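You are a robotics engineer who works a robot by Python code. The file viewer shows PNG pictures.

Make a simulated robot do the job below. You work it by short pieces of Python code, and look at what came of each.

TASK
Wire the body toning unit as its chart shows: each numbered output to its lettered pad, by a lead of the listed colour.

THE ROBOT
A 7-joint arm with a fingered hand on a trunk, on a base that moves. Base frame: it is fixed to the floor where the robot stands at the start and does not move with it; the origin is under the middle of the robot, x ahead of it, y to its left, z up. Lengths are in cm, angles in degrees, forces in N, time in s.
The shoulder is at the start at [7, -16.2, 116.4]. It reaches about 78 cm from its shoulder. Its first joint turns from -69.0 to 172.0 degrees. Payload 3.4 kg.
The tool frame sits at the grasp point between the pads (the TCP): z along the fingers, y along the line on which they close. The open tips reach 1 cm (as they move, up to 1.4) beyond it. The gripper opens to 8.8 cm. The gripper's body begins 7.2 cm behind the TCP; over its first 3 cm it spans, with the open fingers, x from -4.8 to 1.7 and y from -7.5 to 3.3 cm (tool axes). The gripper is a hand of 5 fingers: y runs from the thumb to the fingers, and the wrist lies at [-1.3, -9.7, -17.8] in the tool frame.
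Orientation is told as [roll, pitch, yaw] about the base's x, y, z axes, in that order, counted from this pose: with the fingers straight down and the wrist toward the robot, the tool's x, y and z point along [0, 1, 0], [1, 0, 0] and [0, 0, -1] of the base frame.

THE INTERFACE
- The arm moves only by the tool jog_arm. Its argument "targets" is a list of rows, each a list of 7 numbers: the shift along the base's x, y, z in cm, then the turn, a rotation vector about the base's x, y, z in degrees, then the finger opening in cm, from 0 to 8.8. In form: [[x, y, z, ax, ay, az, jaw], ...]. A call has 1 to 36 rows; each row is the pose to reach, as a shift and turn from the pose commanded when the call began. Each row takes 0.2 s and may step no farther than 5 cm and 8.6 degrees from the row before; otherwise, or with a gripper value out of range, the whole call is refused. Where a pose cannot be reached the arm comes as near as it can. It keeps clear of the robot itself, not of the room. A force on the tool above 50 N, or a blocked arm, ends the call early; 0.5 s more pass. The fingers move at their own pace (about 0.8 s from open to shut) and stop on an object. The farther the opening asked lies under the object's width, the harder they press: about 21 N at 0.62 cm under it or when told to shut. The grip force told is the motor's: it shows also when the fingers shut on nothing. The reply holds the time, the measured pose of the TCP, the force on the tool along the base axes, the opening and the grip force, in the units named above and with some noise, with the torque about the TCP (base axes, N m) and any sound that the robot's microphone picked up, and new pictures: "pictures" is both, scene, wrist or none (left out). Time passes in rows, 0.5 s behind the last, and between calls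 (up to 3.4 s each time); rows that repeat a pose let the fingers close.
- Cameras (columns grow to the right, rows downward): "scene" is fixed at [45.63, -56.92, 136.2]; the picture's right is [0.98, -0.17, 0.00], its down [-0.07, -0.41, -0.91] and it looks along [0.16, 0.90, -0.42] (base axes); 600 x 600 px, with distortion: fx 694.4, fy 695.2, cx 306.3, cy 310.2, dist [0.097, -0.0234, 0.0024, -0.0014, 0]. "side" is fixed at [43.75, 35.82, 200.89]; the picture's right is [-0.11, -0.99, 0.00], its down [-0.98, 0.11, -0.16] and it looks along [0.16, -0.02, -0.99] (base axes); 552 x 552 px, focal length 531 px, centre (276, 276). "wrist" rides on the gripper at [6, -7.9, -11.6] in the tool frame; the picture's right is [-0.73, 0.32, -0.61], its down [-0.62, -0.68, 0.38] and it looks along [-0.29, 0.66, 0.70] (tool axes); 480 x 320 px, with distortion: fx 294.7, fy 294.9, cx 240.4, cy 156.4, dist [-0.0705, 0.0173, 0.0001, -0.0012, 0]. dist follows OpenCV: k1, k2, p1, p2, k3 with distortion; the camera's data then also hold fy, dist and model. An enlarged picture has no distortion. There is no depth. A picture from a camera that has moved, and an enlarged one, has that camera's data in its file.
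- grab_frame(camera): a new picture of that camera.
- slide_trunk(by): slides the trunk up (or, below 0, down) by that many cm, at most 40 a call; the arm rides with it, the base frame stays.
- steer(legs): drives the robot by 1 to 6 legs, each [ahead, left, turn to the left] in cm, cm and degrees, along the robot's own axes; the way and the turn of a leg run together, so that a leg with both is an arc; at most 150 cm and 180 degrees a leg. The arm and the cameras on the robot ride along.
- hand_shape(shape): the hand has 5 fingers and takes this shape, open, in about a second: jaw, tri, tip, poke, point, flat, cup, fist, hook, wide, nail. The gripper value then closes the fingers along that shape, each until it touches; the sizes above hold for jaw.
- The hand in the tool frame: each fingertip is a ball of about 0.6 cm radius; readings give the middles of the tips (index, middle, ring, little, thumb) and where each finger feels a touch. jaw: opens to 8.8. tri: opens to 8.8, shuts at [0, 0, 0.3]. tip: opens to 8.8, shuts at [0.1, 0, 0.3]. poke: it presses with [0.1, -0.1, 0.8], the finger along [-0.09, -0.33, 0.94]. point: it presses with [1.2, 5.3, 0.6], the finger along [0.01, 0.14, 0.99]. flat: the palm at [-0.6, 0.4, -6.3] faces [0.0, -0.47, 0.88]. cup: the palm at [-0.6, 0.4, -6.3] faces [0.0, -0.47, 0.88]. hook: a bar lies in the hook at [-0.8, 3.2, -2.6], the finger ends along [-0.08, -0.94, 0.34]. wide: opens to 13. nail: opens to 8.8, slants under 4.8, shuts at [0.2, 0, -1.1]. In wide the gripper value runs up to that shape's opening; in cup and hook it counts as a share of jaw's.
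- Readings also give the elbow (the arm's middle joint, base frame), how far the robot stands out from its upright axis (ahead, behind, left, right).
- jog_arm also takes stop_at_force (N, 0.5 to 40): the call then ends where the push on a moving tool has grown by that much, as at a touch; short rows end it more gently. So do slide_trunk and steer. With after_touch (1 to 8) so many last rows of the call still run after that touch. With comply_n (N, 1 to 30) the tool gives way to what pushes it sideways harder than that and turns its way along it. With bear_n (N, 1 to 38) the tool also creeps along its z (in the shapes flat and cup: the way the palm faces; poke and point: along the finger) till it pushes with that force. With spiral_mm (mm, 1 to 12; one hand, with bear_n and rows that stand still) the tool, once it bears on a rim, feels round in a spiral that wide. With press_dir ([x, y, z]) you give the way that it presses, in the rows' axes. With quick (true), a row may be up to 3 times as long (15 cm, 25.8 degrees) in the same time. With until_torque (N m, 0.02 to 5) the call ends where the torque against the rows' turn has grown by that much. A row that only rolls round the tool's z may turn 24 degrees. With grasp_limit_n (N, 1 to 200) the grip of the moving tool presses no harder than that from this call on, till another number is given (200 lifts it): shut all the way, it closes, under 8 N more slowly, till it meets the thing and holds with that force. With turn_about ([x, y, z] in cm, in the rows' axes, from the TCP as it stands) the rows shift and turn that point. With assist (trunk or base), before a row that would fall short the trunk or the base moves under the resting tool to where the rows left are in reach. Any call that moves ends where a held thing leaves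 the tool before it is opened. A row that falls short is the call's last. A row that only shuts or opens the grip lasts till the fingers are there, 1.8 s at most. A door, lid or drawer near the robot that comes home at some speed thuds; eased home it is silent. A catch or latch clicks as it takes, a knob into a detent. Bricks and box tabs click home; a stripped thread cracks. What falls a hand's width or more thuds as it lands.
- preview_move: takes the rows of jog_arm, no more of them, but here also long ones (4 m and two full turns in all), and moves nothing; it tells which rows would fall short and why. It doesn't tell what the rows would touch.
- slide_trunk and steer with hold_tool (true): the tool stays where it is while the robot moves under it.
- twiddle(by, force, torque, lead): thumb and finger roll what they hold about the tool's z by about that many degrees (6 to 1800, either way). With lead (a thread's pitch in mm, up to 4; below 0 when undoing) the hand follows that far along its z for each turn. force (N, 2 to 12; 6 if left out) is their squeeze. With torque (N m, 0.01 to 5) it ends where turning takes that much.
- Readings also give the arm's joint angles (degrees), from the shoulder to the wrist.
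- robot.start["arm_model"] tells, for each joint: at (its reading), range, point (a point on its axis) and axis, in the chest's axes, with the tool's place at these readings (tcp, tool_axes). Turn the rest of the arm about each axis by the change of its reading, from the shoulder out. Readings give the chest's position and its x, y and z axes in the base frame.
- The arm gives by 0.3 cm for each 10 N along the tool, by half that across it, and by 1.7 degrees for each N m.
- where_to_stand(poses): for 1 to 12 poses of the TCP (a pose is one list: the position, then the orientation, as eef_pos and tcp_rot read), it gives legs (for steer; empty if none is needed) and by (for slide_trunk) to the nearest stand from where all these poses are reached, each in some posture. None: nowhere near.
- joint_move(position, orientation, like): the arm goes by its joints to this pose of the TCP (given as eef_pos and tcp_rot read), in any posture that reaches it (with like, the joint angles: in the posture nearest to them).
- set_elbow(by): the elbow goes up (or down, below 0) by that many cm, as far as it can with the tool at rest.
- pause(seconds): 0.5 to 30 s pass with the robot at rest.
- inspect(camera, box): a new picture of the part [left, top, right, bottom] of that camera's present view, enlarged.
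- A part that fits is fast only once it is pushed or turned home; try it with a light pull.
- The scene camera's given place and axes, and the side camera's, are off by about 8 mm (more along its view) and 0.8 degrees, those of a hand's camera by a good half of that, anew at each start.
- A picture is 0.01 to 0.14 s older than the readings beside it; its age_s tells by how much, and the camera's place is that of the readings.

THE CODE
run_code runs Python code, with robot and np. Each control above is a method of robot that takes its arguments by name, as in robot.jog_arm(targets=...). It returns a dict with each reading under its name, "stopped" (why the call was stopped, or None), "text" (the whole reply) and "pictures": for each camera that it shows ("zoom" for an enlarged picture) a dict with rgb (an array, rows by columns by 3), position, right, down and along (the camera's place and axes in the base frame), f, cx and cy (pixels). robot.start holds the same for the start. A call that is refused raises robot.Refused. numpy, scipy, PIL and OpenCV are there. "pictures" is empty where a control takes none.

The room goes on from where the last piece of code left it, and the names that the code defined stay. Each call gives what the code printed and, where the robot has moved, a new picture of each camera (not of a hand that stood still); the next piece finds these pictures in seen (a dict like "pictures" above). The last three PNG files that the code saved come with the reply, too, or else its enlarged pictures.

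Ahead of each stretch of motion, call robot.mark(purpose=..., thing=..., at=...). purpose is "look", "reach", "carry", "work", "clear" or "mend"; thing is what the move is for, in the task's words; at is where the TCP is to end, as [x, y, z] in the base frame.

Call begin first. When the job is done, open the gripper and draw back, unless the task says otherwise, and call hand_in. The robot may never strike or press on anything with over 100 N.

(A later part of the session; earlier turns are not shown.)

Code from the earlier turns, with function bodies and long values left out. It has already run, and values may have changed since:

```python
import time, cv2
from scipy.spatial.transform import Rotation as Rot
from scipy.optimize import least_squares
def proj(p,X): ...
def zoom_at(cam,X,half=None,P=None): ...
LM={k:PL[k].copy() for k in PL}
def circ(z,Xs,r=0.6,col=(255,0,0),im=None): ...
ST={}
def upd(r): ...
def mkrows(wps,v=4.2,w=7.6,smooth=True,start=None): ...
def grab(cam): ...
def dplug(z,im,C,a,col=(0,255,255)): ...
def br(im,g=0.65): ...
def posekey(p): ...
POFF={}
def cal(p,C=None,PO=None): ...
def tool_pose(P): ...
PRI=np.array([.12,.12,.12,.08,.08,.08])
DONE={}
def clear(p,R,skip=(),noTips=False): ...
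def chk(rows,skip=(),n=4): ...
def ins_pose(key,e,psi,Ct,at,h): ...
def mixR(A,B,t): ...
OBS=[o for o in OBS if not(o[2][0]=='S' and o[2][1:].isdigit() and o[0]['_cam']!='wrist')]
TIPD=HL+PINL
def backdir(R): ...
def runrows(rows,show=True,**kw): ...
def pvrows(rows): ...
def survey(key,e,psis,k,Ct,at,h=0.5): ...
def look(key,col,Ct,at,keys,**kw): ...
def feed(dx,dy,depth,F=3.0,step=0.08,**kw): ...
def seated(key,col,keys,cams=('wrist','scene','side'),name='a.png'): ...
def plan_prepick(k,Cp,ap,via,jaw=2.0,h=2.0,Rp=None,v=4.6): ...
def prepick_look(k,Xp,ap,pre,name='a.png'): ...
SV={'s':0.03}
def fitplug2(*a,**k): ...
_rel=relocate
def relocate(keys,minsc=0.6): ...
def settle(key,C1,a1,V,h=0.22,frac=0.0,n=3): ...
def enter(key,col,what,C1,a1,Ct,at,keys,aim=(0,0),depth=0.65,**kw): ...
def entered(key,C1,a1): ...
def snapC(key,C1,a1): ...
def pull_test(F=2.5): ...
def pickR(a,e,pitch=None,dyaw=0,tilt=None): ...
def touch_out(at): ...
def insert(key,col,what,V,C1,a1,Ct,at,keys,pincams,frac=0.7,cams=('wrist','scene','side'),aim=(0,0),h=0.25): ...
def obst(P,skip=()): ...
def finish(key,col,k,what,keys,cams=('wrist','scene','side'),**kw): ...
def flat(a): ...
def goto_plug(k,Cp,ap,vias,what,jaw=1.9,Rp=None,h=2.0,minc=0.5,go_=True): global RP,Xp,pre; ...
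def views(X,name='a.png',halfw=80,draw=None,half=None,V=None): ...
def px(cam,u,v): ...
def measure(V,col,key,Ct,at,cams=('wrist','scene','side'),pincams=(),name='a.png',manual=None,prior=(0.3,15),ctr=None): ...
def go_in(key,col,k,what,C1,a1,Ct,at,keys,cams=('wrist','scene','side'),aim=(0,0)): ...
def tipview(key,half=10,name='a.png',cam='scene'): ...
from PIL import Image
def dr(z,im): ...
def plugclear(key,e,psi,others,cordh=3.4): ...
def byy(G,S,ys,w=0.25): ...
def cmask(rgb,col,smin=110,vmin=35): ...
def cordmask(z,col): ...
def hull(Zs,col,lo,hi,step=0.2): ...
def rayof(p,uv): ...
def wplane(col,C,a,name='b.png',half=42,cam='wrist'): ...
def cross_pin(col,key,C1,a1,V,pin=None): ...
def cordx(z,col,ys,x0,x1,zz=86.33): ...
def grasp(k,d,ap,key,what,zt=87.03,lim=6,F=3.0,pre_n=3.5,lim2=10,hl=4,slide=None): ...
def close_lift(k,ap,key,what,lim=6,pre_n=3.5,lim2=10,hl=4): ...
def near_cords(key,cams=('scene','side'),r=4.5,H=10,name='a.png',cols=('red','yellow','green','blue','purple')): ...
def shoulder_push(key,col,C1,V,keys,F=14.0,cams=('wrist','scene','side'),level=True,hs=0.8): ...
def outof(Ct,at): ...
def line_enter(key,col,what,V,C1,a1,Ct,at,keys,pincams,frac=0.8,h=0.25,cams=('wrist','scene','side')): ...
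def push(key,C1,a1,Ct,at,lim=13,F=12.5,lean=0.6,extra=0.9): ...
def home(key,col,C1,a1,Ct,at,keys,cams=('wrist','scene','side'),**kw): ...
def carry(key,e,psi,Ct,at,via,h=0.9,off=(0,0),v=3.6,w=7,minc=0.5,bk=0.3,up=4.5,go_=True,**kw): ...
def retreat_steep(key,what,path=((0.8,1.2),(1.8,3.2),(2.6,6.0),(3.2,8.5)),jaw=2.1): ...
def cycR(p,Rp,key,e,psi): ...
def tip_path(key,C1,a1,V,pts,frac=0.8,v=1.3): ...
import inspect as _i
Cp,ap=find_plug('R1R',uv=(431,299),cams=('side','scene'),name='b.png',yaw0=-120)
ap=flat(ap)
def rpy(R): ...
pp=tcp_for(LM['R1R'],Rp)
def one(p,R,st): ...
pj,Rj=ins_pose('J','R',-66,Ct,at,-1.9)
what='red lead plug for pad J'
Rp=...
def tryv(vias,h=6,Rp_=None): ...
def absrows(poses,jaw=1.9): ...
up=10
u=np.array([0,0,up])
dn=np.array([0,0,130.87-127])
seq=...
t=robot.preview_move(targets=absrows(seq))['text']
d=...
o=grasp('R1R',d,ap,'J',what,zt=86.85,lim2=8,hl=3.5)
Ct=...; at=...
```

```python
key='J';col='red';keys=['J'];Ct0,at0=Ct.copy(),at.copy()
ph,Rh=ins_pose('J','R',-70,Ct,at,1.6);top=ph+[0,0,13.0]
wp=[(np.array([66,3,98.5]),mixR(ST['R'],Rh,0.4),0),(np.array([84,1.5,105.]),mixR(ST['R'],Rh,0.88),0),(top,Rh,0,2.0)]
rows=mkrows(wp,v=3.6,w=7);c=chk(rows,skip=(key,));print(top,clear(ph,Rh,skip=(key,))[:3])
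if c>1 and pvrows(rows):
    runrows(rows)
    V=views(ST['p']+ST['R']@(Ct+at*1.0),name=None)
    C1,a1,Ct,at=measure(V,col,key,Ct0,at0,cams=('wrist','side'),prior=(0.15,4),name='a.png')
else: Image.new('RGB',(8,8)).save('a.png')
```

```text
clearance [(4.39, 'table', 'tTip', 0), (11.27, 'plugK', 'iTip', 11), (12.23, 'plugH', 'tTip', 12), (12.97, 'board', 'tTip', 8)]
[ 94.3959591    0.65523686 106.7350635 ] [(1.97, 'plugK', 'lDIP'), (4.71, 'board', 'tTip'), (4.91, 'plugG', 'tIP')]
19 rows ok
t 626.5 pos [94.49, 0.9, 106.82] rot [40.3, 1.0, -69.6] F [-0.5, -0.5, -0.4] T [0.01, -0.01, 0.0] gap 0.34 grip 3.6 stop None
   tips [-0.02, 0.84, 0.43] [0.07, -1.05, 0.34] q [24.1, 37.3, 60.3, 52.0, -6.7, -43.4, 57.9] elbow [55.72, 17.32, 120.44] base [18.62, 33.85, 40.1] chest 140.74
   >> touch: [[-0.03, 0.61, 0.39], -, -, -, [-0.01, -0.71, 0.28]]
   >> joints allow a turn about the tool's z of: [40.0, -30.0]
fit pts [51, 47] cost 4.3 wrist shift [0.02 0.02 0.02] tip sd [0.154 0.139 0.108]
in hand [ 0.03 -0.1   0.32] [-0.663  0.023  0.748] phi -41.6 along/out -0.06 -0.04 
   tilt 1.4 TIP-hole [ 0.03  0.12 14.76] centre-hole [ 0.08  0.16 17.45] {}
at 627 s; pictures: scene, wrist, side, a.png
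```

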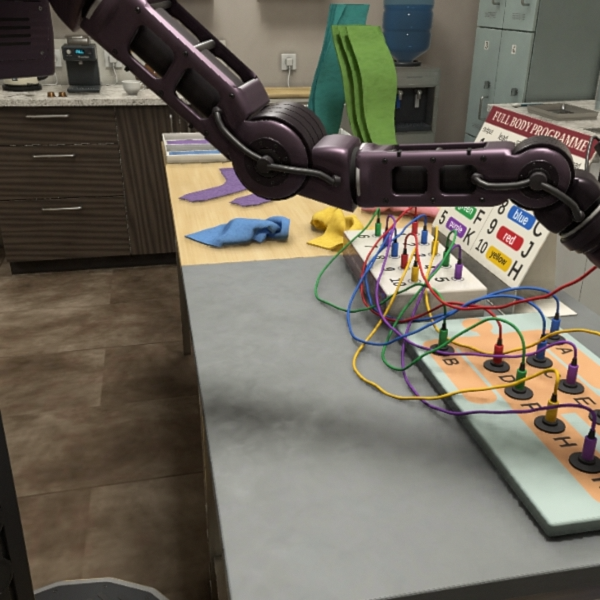

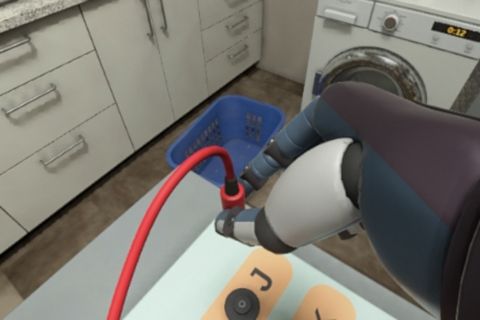

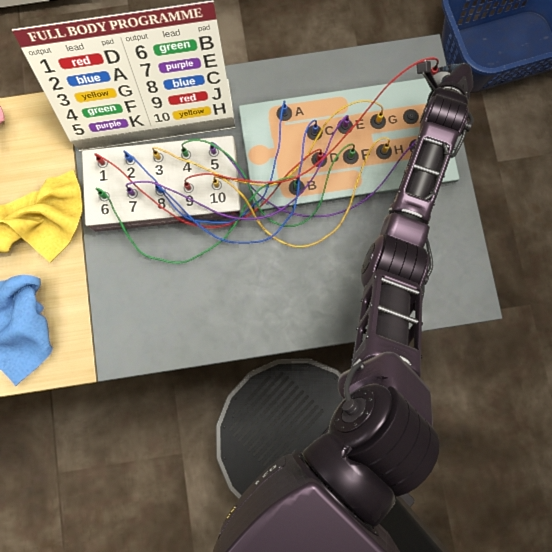

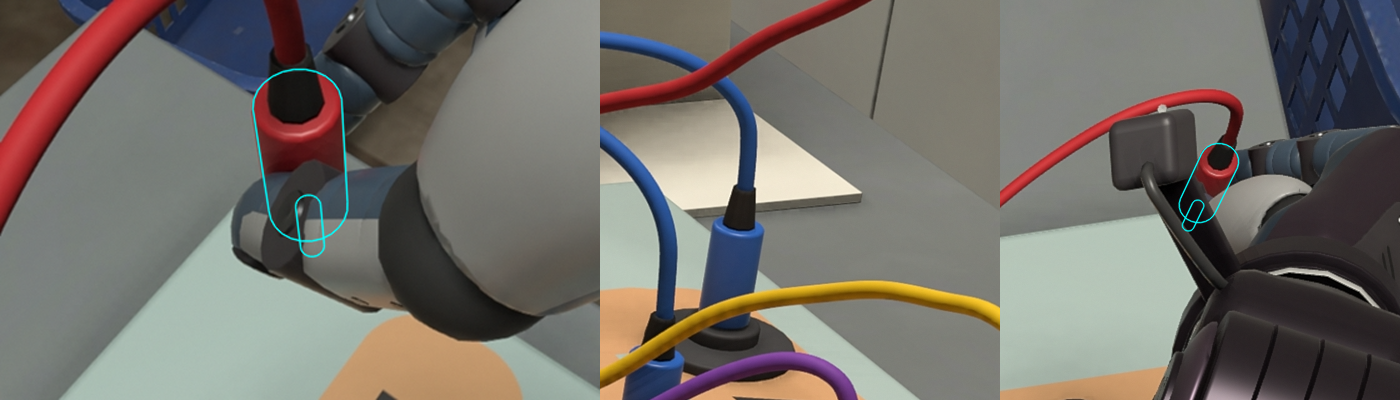

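```python
r=robot.slide_trunk(by=-13.2,stop_at_force=10);upd(r);print(r['stopped'],ST['p'],r['tcp_rot'],r['ft_force'],r['chest position'])
Ct1,at1=Ct.copy(),at.copy()
V=views(ST['p']+ST['R']@(Ct+at*1.0),name=None);relocate(keys,0.5)
C1,a1,Ct,at=measure(V,col,key,(Ct0+Ct1)/2,(at0+at1)/2,cams=('wrist','side'),prior=(0.12,2.5),name='a.png')
```

```text
None [94.36  0.92 93.58] [40.2, 1.0, -69.6] [0.3, 0.1, -1.1] [18.7, 33.69, 127.65]
J 0.24 [-0.07  0.85]; 
no landmarks
fit pts [51, 55] cost 6.1 wrist shift [-0.04  0.03 -0.05] tip sd [0.112 0.106 0.095]
in hand [ 0.02 -0.06  0.39] [-0.663 -0.001  0.749] phi -41.5 along/out 0.0 0.0 
   tilt 1.7 TIP-hole [-0.02  0.23  1.49] centre-hole [0.05 0.21 4.18] {}
at 635 s; pictures: scene, wrist, side, a.png
```

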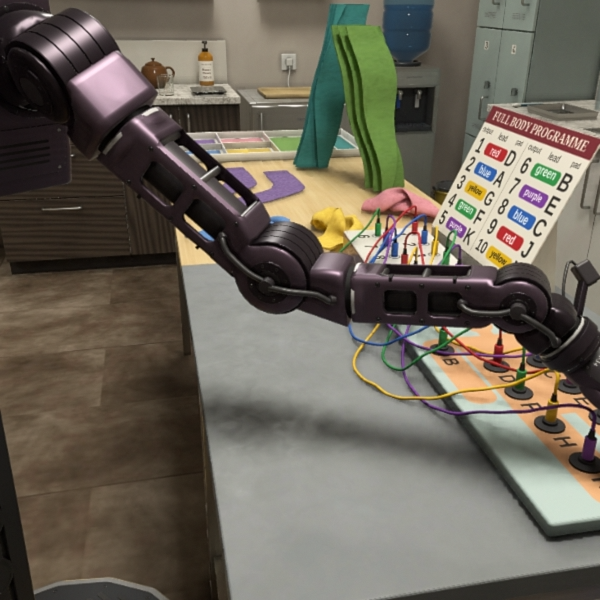

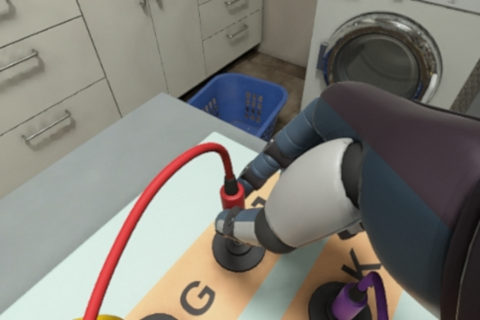

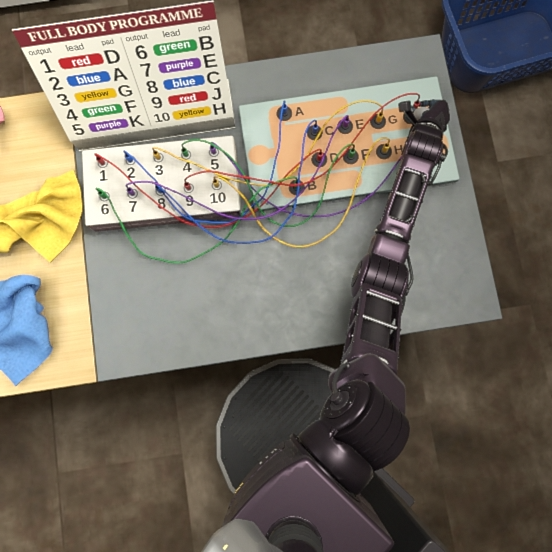

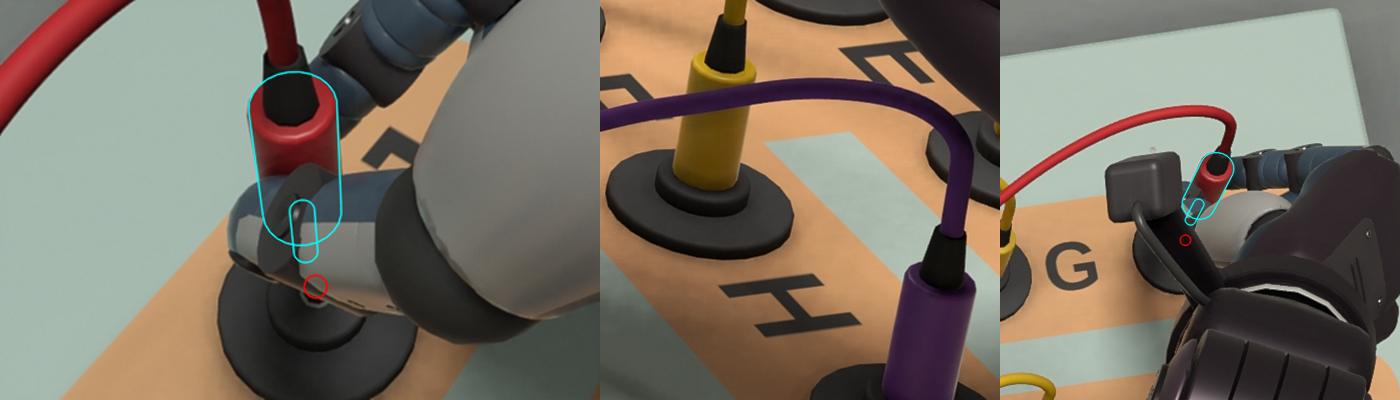

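```python
S=LM['SJ'];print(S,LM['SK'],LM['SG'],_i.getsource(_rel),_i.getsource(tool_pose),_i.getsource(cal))
Pw=grab('wrist');z=zoom_at('wrist',S+[0,0,0.3],half=40,P=cal(Pw));p=cal(z);im=np.ascontiguousarray(br(z['rgb'],0.45));im=cv2.resize(im,None,fx=2,fy=2,interpolation=cv2.INTER_CUBIC)
t=np.linspace(0,2*np.pi,80)
for rr,dz in ((0.2,0),(0.3,0),(0.9,0),(1.8,-0.45)):cv2.polylines(im,[((proj(p,S+[0,0,dz]+rr*np.c_[np.cos(t),np.sin(t),0*t])*2+0.5)*16).astype(np.int32)],True,(0,255,255),1,cv2.LINE_AA,4)
for v,c in (([1,0,0],(255,0,0)),([0,1,0],(0,255,0))):cv2.line(im,tuple((proj(p,S)*2).round().astype(int)),tuple((proj(p,S+np.array(v)*0.5)*2).round().astype(int)),c,1)
Image.fromarray(im).save('a.png');print(im.shape,proj(p,S)*2,proj(p,S+[.5,0,0])*2,proj(p,S+[0,.5,0])*2,proj(p,S+[0,0,.5])*2)
Zw=z
```

```text
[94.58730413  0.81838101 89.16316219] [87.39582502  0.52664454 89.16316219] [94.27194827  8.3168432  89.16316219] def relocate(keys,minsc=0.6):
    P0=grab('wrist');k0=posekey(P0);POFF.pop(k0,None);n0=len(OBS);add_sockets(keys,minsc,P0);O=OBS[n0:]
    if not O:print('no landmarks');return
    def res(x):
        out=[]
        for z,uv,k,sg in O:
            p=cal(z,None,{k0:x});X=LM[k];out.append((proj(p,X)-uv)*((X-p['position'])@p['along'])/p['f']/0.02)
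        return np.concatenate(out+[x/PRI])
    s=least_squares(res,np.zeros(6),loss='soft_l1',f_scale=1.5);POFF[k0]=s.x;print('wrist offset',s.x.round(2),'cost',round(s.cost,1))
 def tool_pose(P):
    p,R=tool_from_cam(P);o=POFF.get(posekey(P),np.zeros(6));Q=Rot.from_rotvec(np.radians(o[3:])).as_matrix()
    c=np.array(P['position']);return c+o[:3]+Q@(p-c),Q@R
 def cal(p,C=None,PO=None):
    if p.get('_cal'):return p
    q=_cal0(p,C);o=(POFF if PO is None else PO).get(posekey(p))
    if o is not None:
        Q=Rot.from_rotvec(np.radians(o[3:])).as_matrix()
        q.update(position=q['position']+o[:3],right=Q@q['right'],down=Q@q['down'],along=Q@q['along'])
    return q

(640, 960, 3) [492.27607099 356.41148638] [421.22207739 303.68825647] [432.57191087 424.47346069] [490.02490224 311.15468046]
at 635 s; pictures: a.png
```

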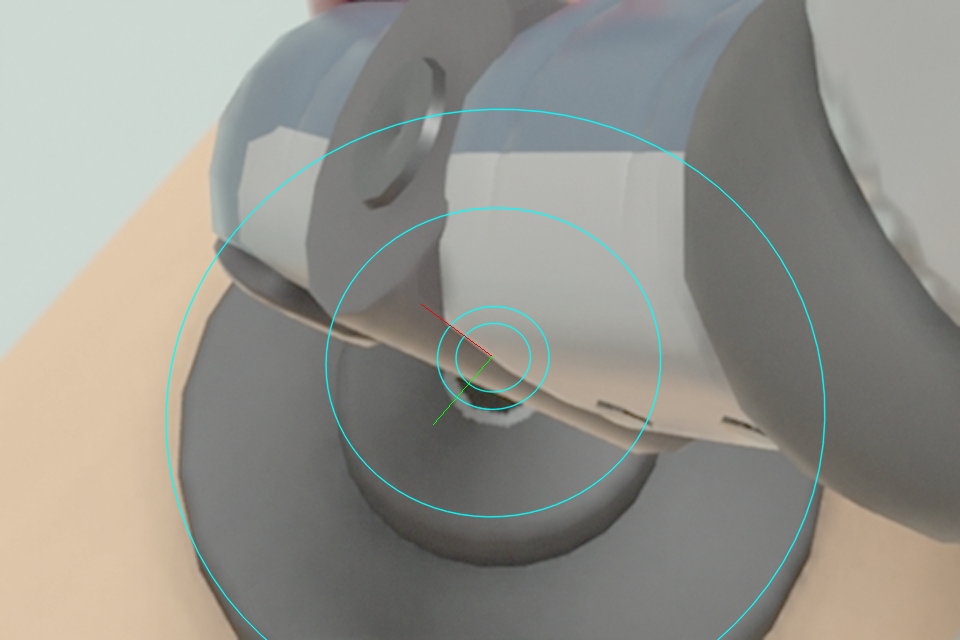

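```python
print(OBS[-1][1:],type(OBS[-1][0]),PRI,SV)
def manual_lm(z,uv,k):
    P0=grab('wrist');k0=posekey(z);x0=POFF.get(k0,np.zeros(6)).copy()
    def res(x):
        p=cal(z,None,{k0:x});X=LM[k];return np.r_[(proj(p,X)-uv)*((X-p['position'])@p['along'])/p['f']/0.02,(x-x0)/PRI]
    s=least_squares(res,x0);POFF[k0]=s.x;SV['s']=0.06;print('offset',x0.round(2),'->',s.x.round(2),k0==posekey(P0))
manual_lm(Zw,np.array([498,377])/2-0.25,'SJ')
V=views(ST['p']+ST['R']@(Ct+at*1.0),name=None)
for pr in ((0.12,1.0),(0.12,5),(0.12,2.5)):
    C1,a1,Ct,at=measure(V,col,key,(Ct0+Ct1)/2,(at0+at1)/2,cams=('wrist','side'),prior=pr,name='a.png')
ims=[]
for c in ('wrist','side'):
    z=zoom_at(c,C1-a1*0.6,half=35 if c=='wrist' else 14,P=cal(grab(c)));im=np.ascontiguousarray(br(z['rgb'],0.6));circ(z,[LM['SJ']],0.2,im=im);dplug(z,im,C1,a1);ims.append(cv2.resize(im,(int(im.shape[1]*600/im.shape[0]),600))[:,(100 if c=='wrist' else 0):])
Image.fromarray(np.hstack(ims)[:,:1450]).save('b.png')
```

```text
(array([250.14044427, 166.52391063]), 'SC', 0.025) <class 'dict'> [0.12 0.12 0.12 0.08 0.08 0.08] {'s': 0.09}
offset [-0.01  0.02  0.01  0.    0.    0.  ] -> [ 0.07 -0.03  0.05 -0.01 -0.01  0.  ] True
fit pts [51, 56] cost 6.0 wrist shift [ 0.  0. -0.] tip sd [0.069 0.063 0.091]
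in hand [ 0.04 -0.08  0.37] [-0.653  0.014  0.757] phi -40.8 along/out -0.03 0.0 
   tilt 0.6 TIP-hole [0.04 0.2  1.51] centre-hole [0.07 0.2  4.2 ] {}
fit pts [51, 56] cost 5.9 wrist shift [ 0.01 -0.    0.  ] tip sd [0.162 0.156 0.093]
in hand [ 0.04 -0.1   0.37] [-0.658 -0.01   0.753] phi -41.1 along/out -0.02 -0.0 
   tilt 1.8 TIP-hole [-0.01  0.27  1.51] centre-hole [0.06 0.22 4.2 ] {}
fit pts [51, 55] cost 5.6 wrist shift [0.01 0.   0.  ] tip sd [0.112 0.105 0.092]
in hand [ 0.04 -0.1   0.37] [-0.655  0.     0.756] phi -40.9 along/out -0.03 -0.0 
   tilt 1.2 TIP-hole [0.02 0.24 1.51] centre-hole [0.06 0.22 4.2 ] {}
at 635 s; pictures: a.png, b.png
```

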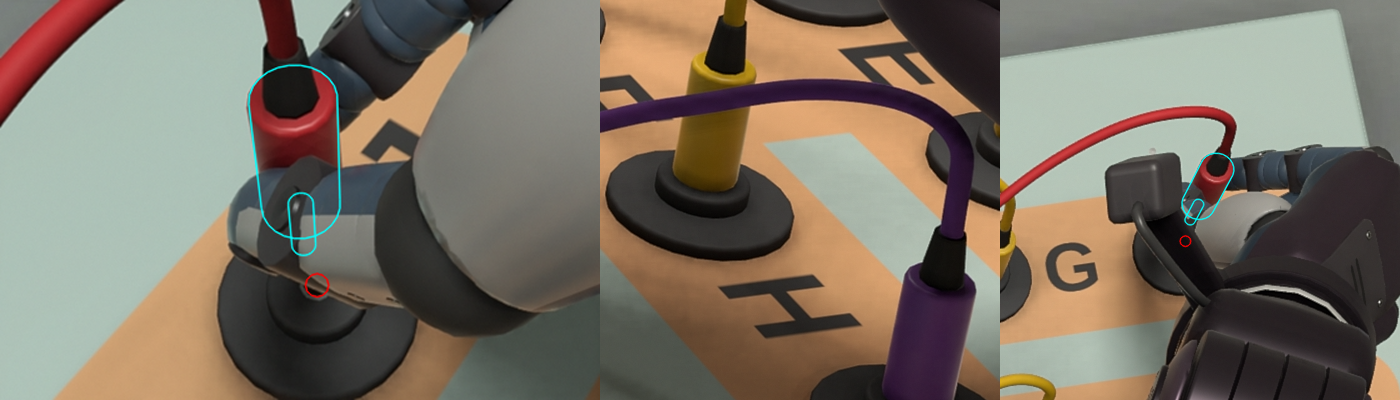

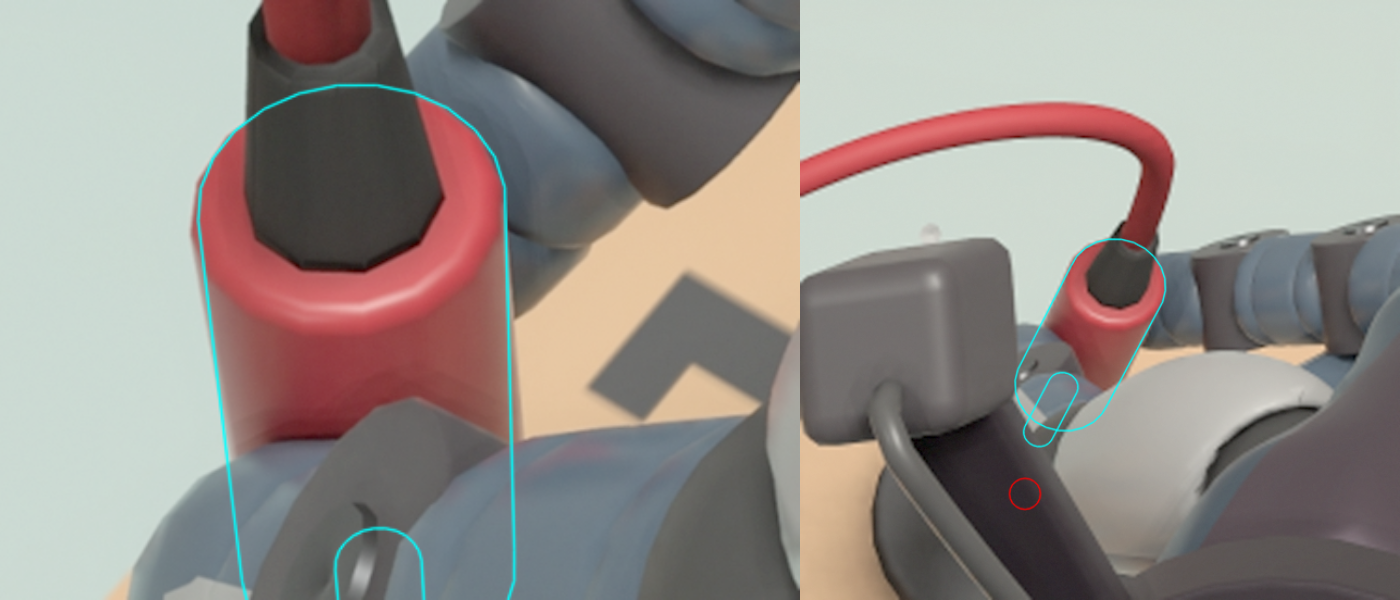

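```python
tip=S+[0.0,0.2,1.51];a1=tip-C1;a1/=np.linalg.norm(a1);C1=tip-a1*TIPD
pt,Rt=tool_pose(V['wrist']);Ct,at=Rt.T@(C1-pt),Rt.T@a1;Ct2,at2=Ct.copy(),at.copy();off0=POFF[posekey(grab('wrist'))].copy();pt0=pt.copy();p0=ST['p'].copy()
settle(key,C1,a1,V,h=0.25,frac=0,n=4)
Pw=grab('wrist');POFF[posekey(Pw)]=off0.copy();SV['s']=0.08
V=views(ST['p']+ST['R']@(Ct+at*1.0),name=None);print('moved cam',(tool_pose(V['wrist'])[0]-pt0).round(2),'reading',(ST['p']-p0).round(2))
C1,a1,Ct,at=measure(V,col,key,Ct2,at2,cams=('wrist','side'),prior=(0.08,1.5),name='a.png')
def padview(name='b.png'):
    z=zoom_at('wrist',S+[0,0,0.3],half=50,P=cal(grab('wrist')));p=cal(z);im=np.ascontiguousarray(br(z['rgb'],0.45));im=cv2.resize(im,None,fx=2,fy=2,interpolation=cv2.INTER_CUBIC)
    t=np.linspace(0,2*np.pi,80)
    for rr,dz in ((0.2,0),(0.86,-0.05),(0.86,-0.4),(1.78,-0.65)):cv2.polylines(im,[((proj(p,S+[0,0,dz]+rr*np.c_[np.cos(t),np.sin(t),0*t])*2+0.5)*16).astype(np.int32)],True,(0,255,255),1,cv2.LINE_AA,4)
    Image.fromarray(im).save(name);return z
z=padview()
p=cal(Zw);im=np.ascontiguousarray(br(Zw['rgb'],0.45));im=cv2.resize(im,None,fx=2,fy=2,interpolation=cv2.INTER_CUBIC);t=np.linspace(0,2*np.pi,80)
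for rr,dz in ((0.2,0),(0.86,-0.05),(0.86,-0.4),(1.78,-0.65)):cv2.polylines(im,[((proj(p,S+[0,0,dz]+rr*np.c_[np.cos(t),np.sin(t),0*t])*2+0.5)*16).astype(np.int32)],True,(0,255,255),1,cv2.LINE_AA,4)
Image.fromarray(im).save('c.png')
```

```text
t 636.6 pos [94.4, 0.68, 92.36] rot [40.3, 1.0, -69.6] F [-0.8, 0.1, 0.7] T [-0.01, 0.01, 0.0] gap 0.34 grip 3.2 stop None
   tips [-0.02, 0.84, 0.43] [0.07, -1.05, 0.34] q [23.5, 37.9, 59.7, 48.6, -6.2, -40.3, 58.8] elbow [55.86, 17.0, 107.24] base [18.62, 33.85, 40.1] chest 127.66
   >> touch: [[0.04, 0.63, 0.44], -, -, -, [0.03, -0.73, 0.27]]
   >> joints allow a turn about the tool's z of: [40.0, -30.0]
moved cam [ 0.02 -0.15 -1.14] reading [ 0.04 -0.24 -1.22]
fit pts [51, 57] cost 6.0 wrist shift [0.06 0.04 0.  ] tip sd [0.077 0.068 0.067]
in hand [ 0.03 -0.08  0.38] [-0.658  0.005  0.753] phi -41.2 along/out -0.01 -0.0 
   tilt 1.2 TIP-hole [-0.01  0.02  0.35] centre-hole [0.04 0.02 3.04] {}
at 637 s; pictures: scene, wrist, side, a.png, b.png, c.png
```

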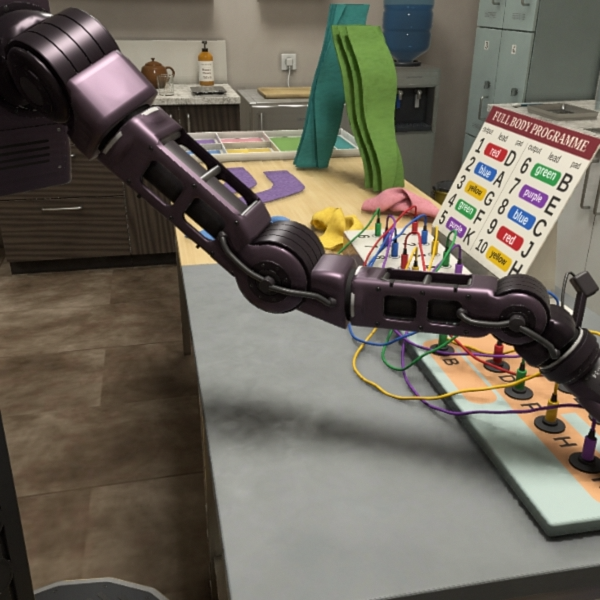

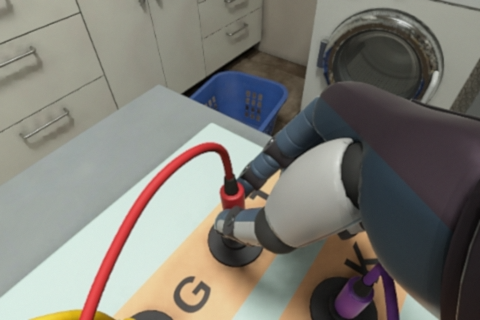

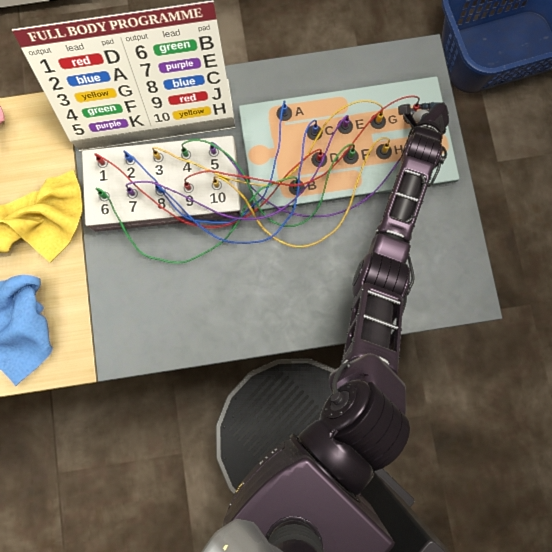

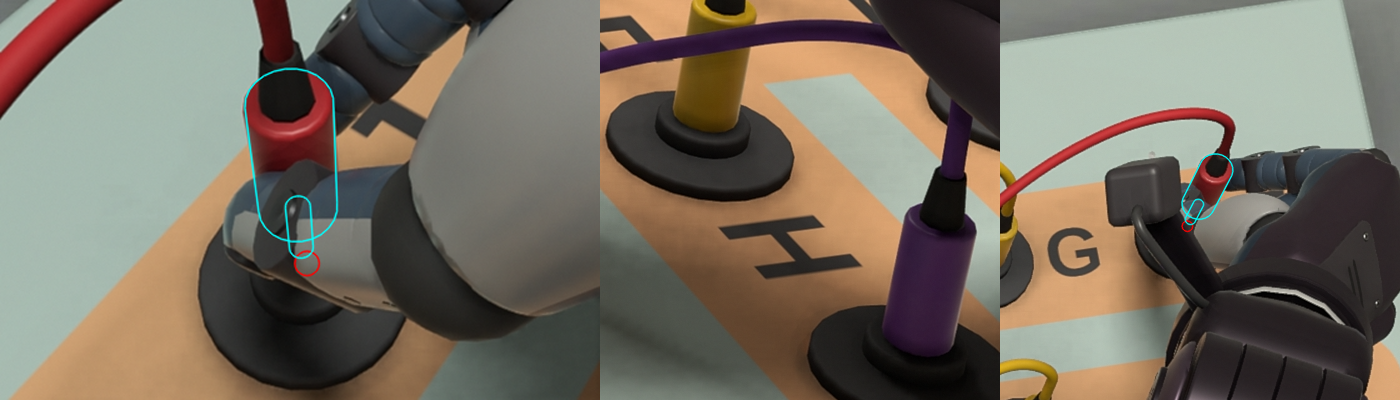

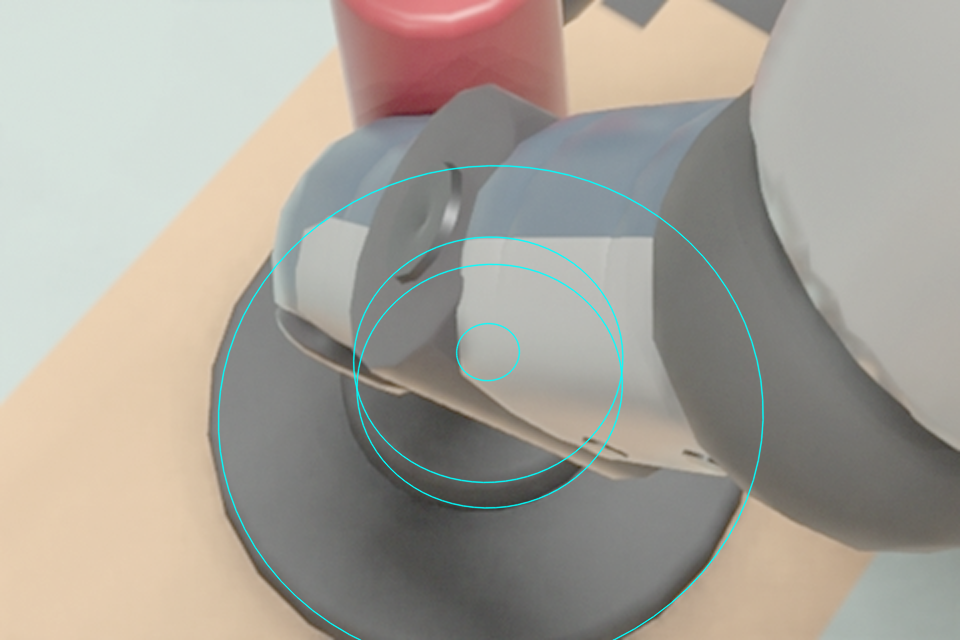

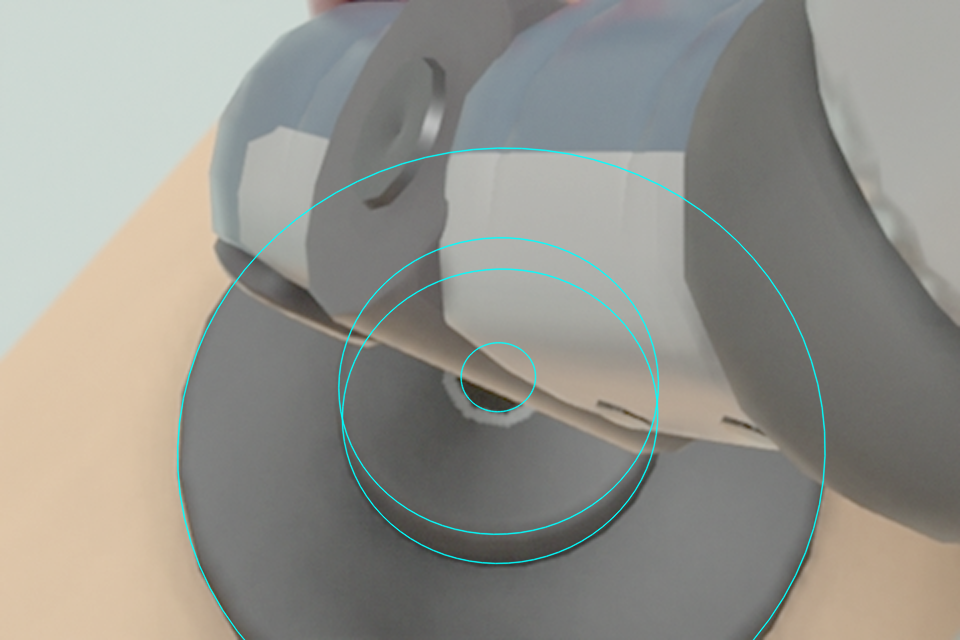

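```python
Ct3,at3=Ct.copy(),at.copy();dd=C1+a1*TIPD-S
robot.mark(purpose='work',thing=what,at=(ST['p']-dd+[0,0,-1.4]).round(1).tolist())
feed(0,-0.01,dd[2]+0.75)
POFF[posekey(grab('wrist'))]=off0-[0.03,0.02,0,0,0,0];SV['s']=0.08
V=views(ST['p']+ST['R']@(Ct+at*1.0),name=None)
C1,a1,Ct,at=measure(V,col,key,Ct3,at3,cams=('wrist','side'),prior=(0.15,3),name='a.png');print(entered(key,C1,a1),outof(Ct,at),touch_out(at));z=padview()
```

```text
t 640.0 pos [94.4, 0.68, 91.41] rot [40.3, 1.0, -69.6] F [-0.1, 0.4, 2.1] T [0.03, -0.04, 0.0] gap 0.27 grip 6.9 stop stopped in row 14: the force on the tool changed by as much as was asked; the commanded pose now lies on the row's line, as far along as the tool got
   tips [-0.03, 0.83, 0.42] [0.07, -1.05, 0.34] q [24.0, 38.5, 59.6, 45.3, -6.5, -37.8, 59.1] elbow [55.8, 16.9, 107.37] base [18.62, 33.85, 40.1] chest 127.66
   >> touch: [[0.05, 0.6, 0.47], -, -, -, [0.03, -0.57, 0.34]]
   >> joints allow a turn about the tool's z of: [30.0, -30.0]
   >> stopped in row 14: the force on the tool changed by as much as was asked; the commanded pose now lies on the row's line, as far along as the tool got
fit pts [51, 55] cost 4.2 wrist shift [ 0.07 -0.01  0.03] tip sd [0.132 0.122 0.11 ]
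in hand [ 0.04 -0.02  0.37] [-0.653 -0.002  0.758] phi -40.7 along/out -0.02 0.01 
   tilt 1.1 TIP-hole [ 0.15 -0.05 -0.51] centre-hole [ 0.19 -0.08  2.17] {}
True 0.013146259235698825 0.07
at 640 s; pictures: scene, wrist, side, a.png, b.png
```

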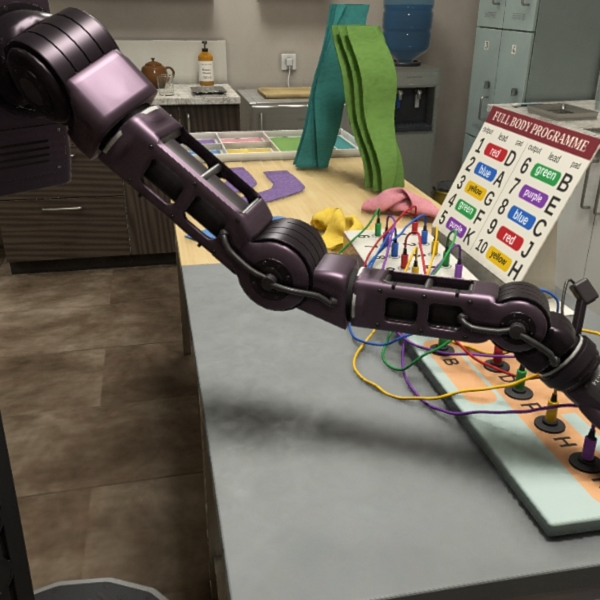

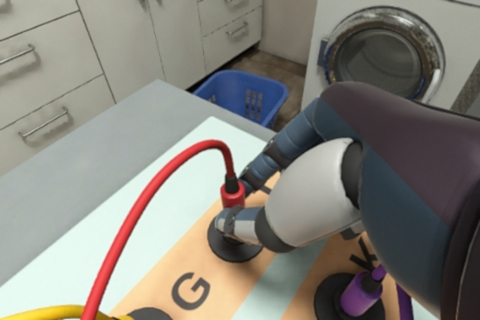

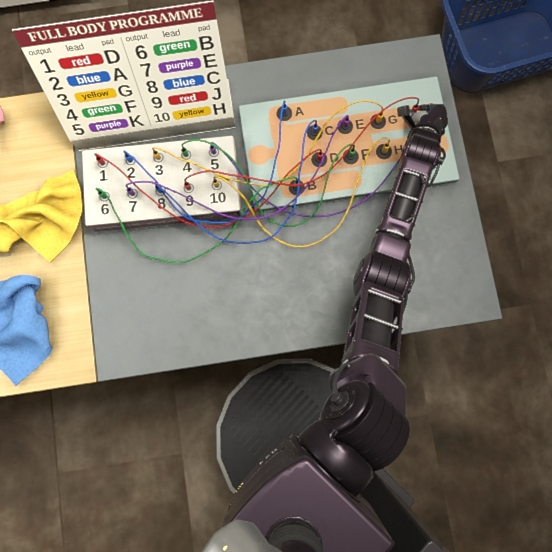

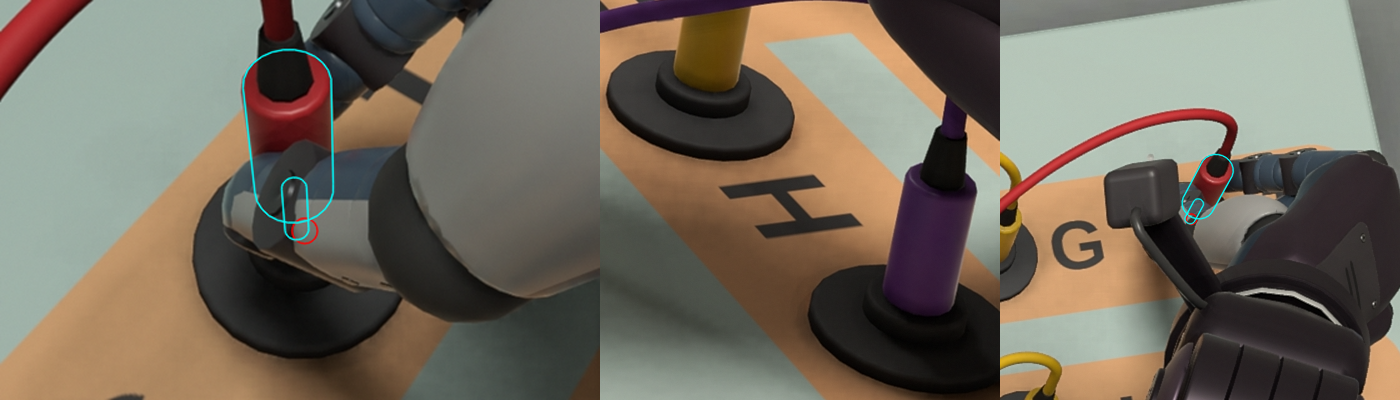

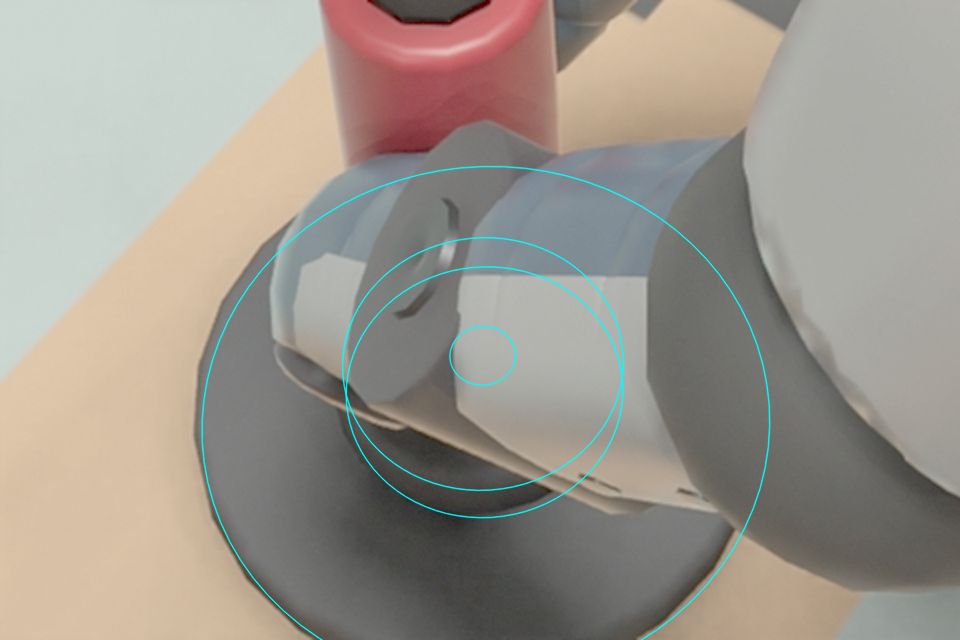

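```python
sn,(V,C1,a1,Ct,at)=home(key,col,C1,a1,Ct,at,[],cams=('wrist','side'),lim=14,F=13,extra=1.0)
```

```text
lean [-0.12  0.07] depth 1.84
t 642.7 pos [94.3, 0.62, 90.32] rot [40.6, 0.8, -69.8] F [-0.8, -0.5, 10.8] T [0.02, 0.0, 0.0] gap 0.38 grip 14.3 stop None
   tips [0.18, 0.93, 0.46] [0.07, -1.07, 0.22] q [24.2, 39.1, 59.6, 41.0, -7.0, -33.9, 59.7] elbow [56.07, 17.23, 107.72] base [18.62, 33.85, 40.1] chest 127.67
   >> touch: [[0.18, 0.59, 0.38], -, -, -, [0.12, -0.68, 0.32]]
   >> joints allow a turn about the tool's z of: [30.0, -20.0]
   >> heard: snap
SNAP True

no landmarks
fit pts [52, 66] cost 4.9 wrist shift [-0.02  0.04 -0.03] tip sd [0.116 0.095 0.111]
in hand [ 0.29 -0.12  0.13] [-0.64   0.017  0.768] phi -39.8 along/out -0.27 -0.01 
   tilt 0.7 TIP-hole [ 0.02 -0.02 -1.41] centre-hole [-0.01 -0.02  1.28] {}
at 643 s; pictures: scene, wrist, side, b.png
```

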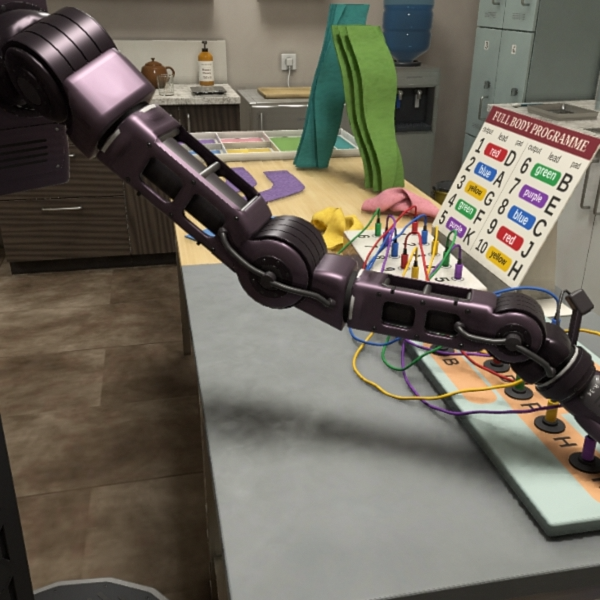

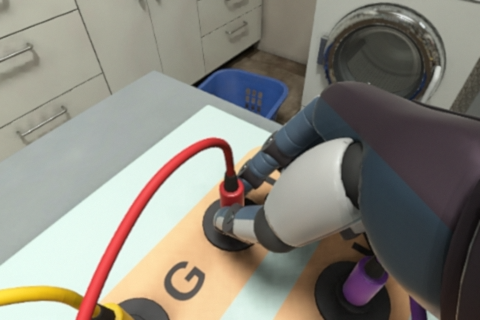

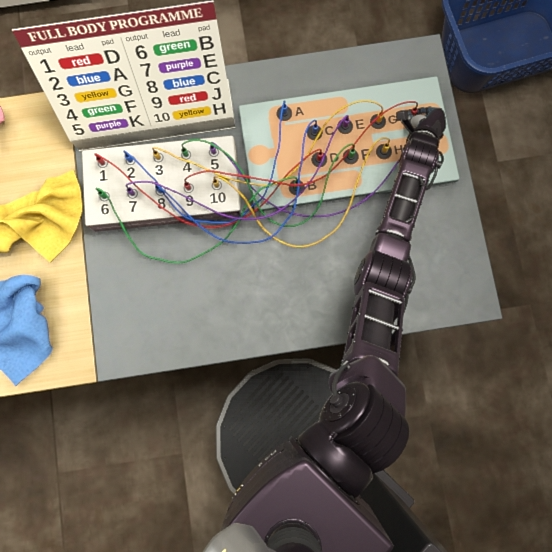

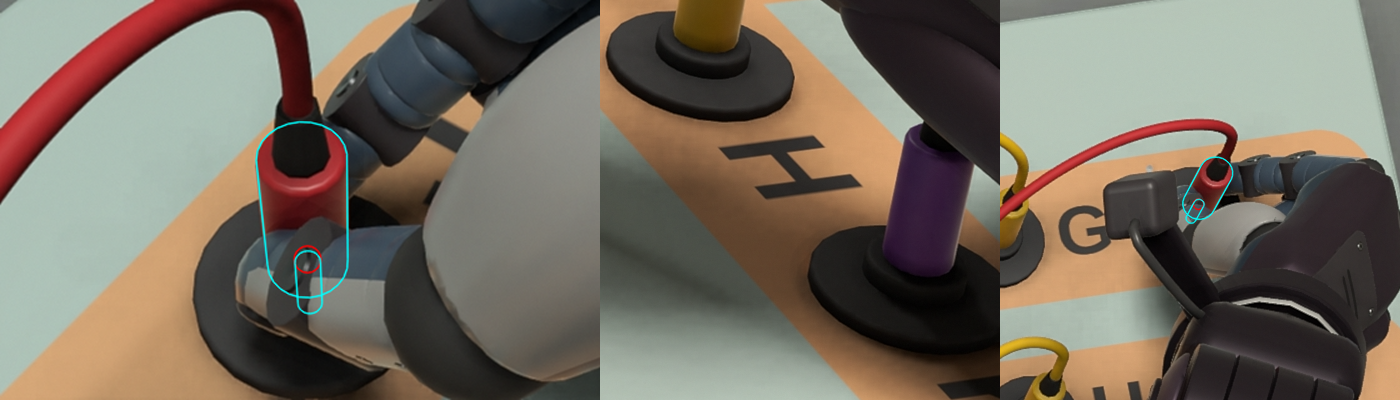

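```python
pull_test()
b=backdir(ST['R'])
rows=[[0,0,0,0,0,0,2.1]]+[list(b*x+[0,0,z])+[0,0,0,j] for x,z,j in ((0.8,1.2,2.1),(1.8,3.2,2.1),(2.8,6.2,2.1),(4,9.7,2.1),(6,13.2,3.0),(9,16,4.0),(13,17.8,5.0),(17,18.8,6.0),(20.5,19.3,6.0),(22.5,19.5,6.0))]
chk(rows,skip=(key,));t=robot.preview_move(targets=rows)['text'];print(t[:200])
if 'every row is in reach' in t:
    robot.mark(purpose='clear',thing=what,at=(ST['p']+rows[-1][:3]).round(1).tolist());r=runrows(rows)
    C,a=seated(key,col,[],cams=('wrist','side'),name='c.png');DONE['J']='R1R'
else: Image.new('RGB',(8,8)).save('a.png')
```

```text
pull: F [0.2, -0.3, -0.5] pos [94.48, 0.71, 90.66] stopped in row 6:  []
clearance [(1.14, 'plugK', 'lDIP', 1), (1.64, 'board', 'tTip', 0), (2.39, 'padK', 'lDIP', 0), (3.67, 'table', 'tTip', 0)]
every row is in reach
fingertips at the last pose, as now bent (base frame): [[73.9, -8.3, 109.7], [69.8, -8.8, 113.4], [68.4, -9.0, 112.8], [67.4, -9.3, 112.6], [73.1, -6.6, 109.8]]
t 648.6 pos [73.51, -7.6, 109.98] rot [40.1, 1.0, -70.0] F [0.3, 1.3, 0.4] T [0.01, 0.01, -0.01] gap 6.12 grip 0.0 stop None
   tips [0.02, 3.54, 0.4] [-0.01, -3.68, 0.3] q [-33.8, 35.7, 85.0, 108.9, 33.4, -79.7, 71.8] elbow [37.21, 2.25, 108.06] base [18.62, 33.85, 40.1] chest 127.69
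   >> joints allow a turn about the tool's z of: [20.0, -130.0]

no landmarks
fit pts [97, 102] cost 10.0 wrist shift [-0.01  0.05 -0.02] tip sd [0.031 0.022 0.054]
SEATED? J centre-hole [0.01 0.01 1.25] tilt 1.3
at 649 s; pictures: scene, wrist, side, c.png
```

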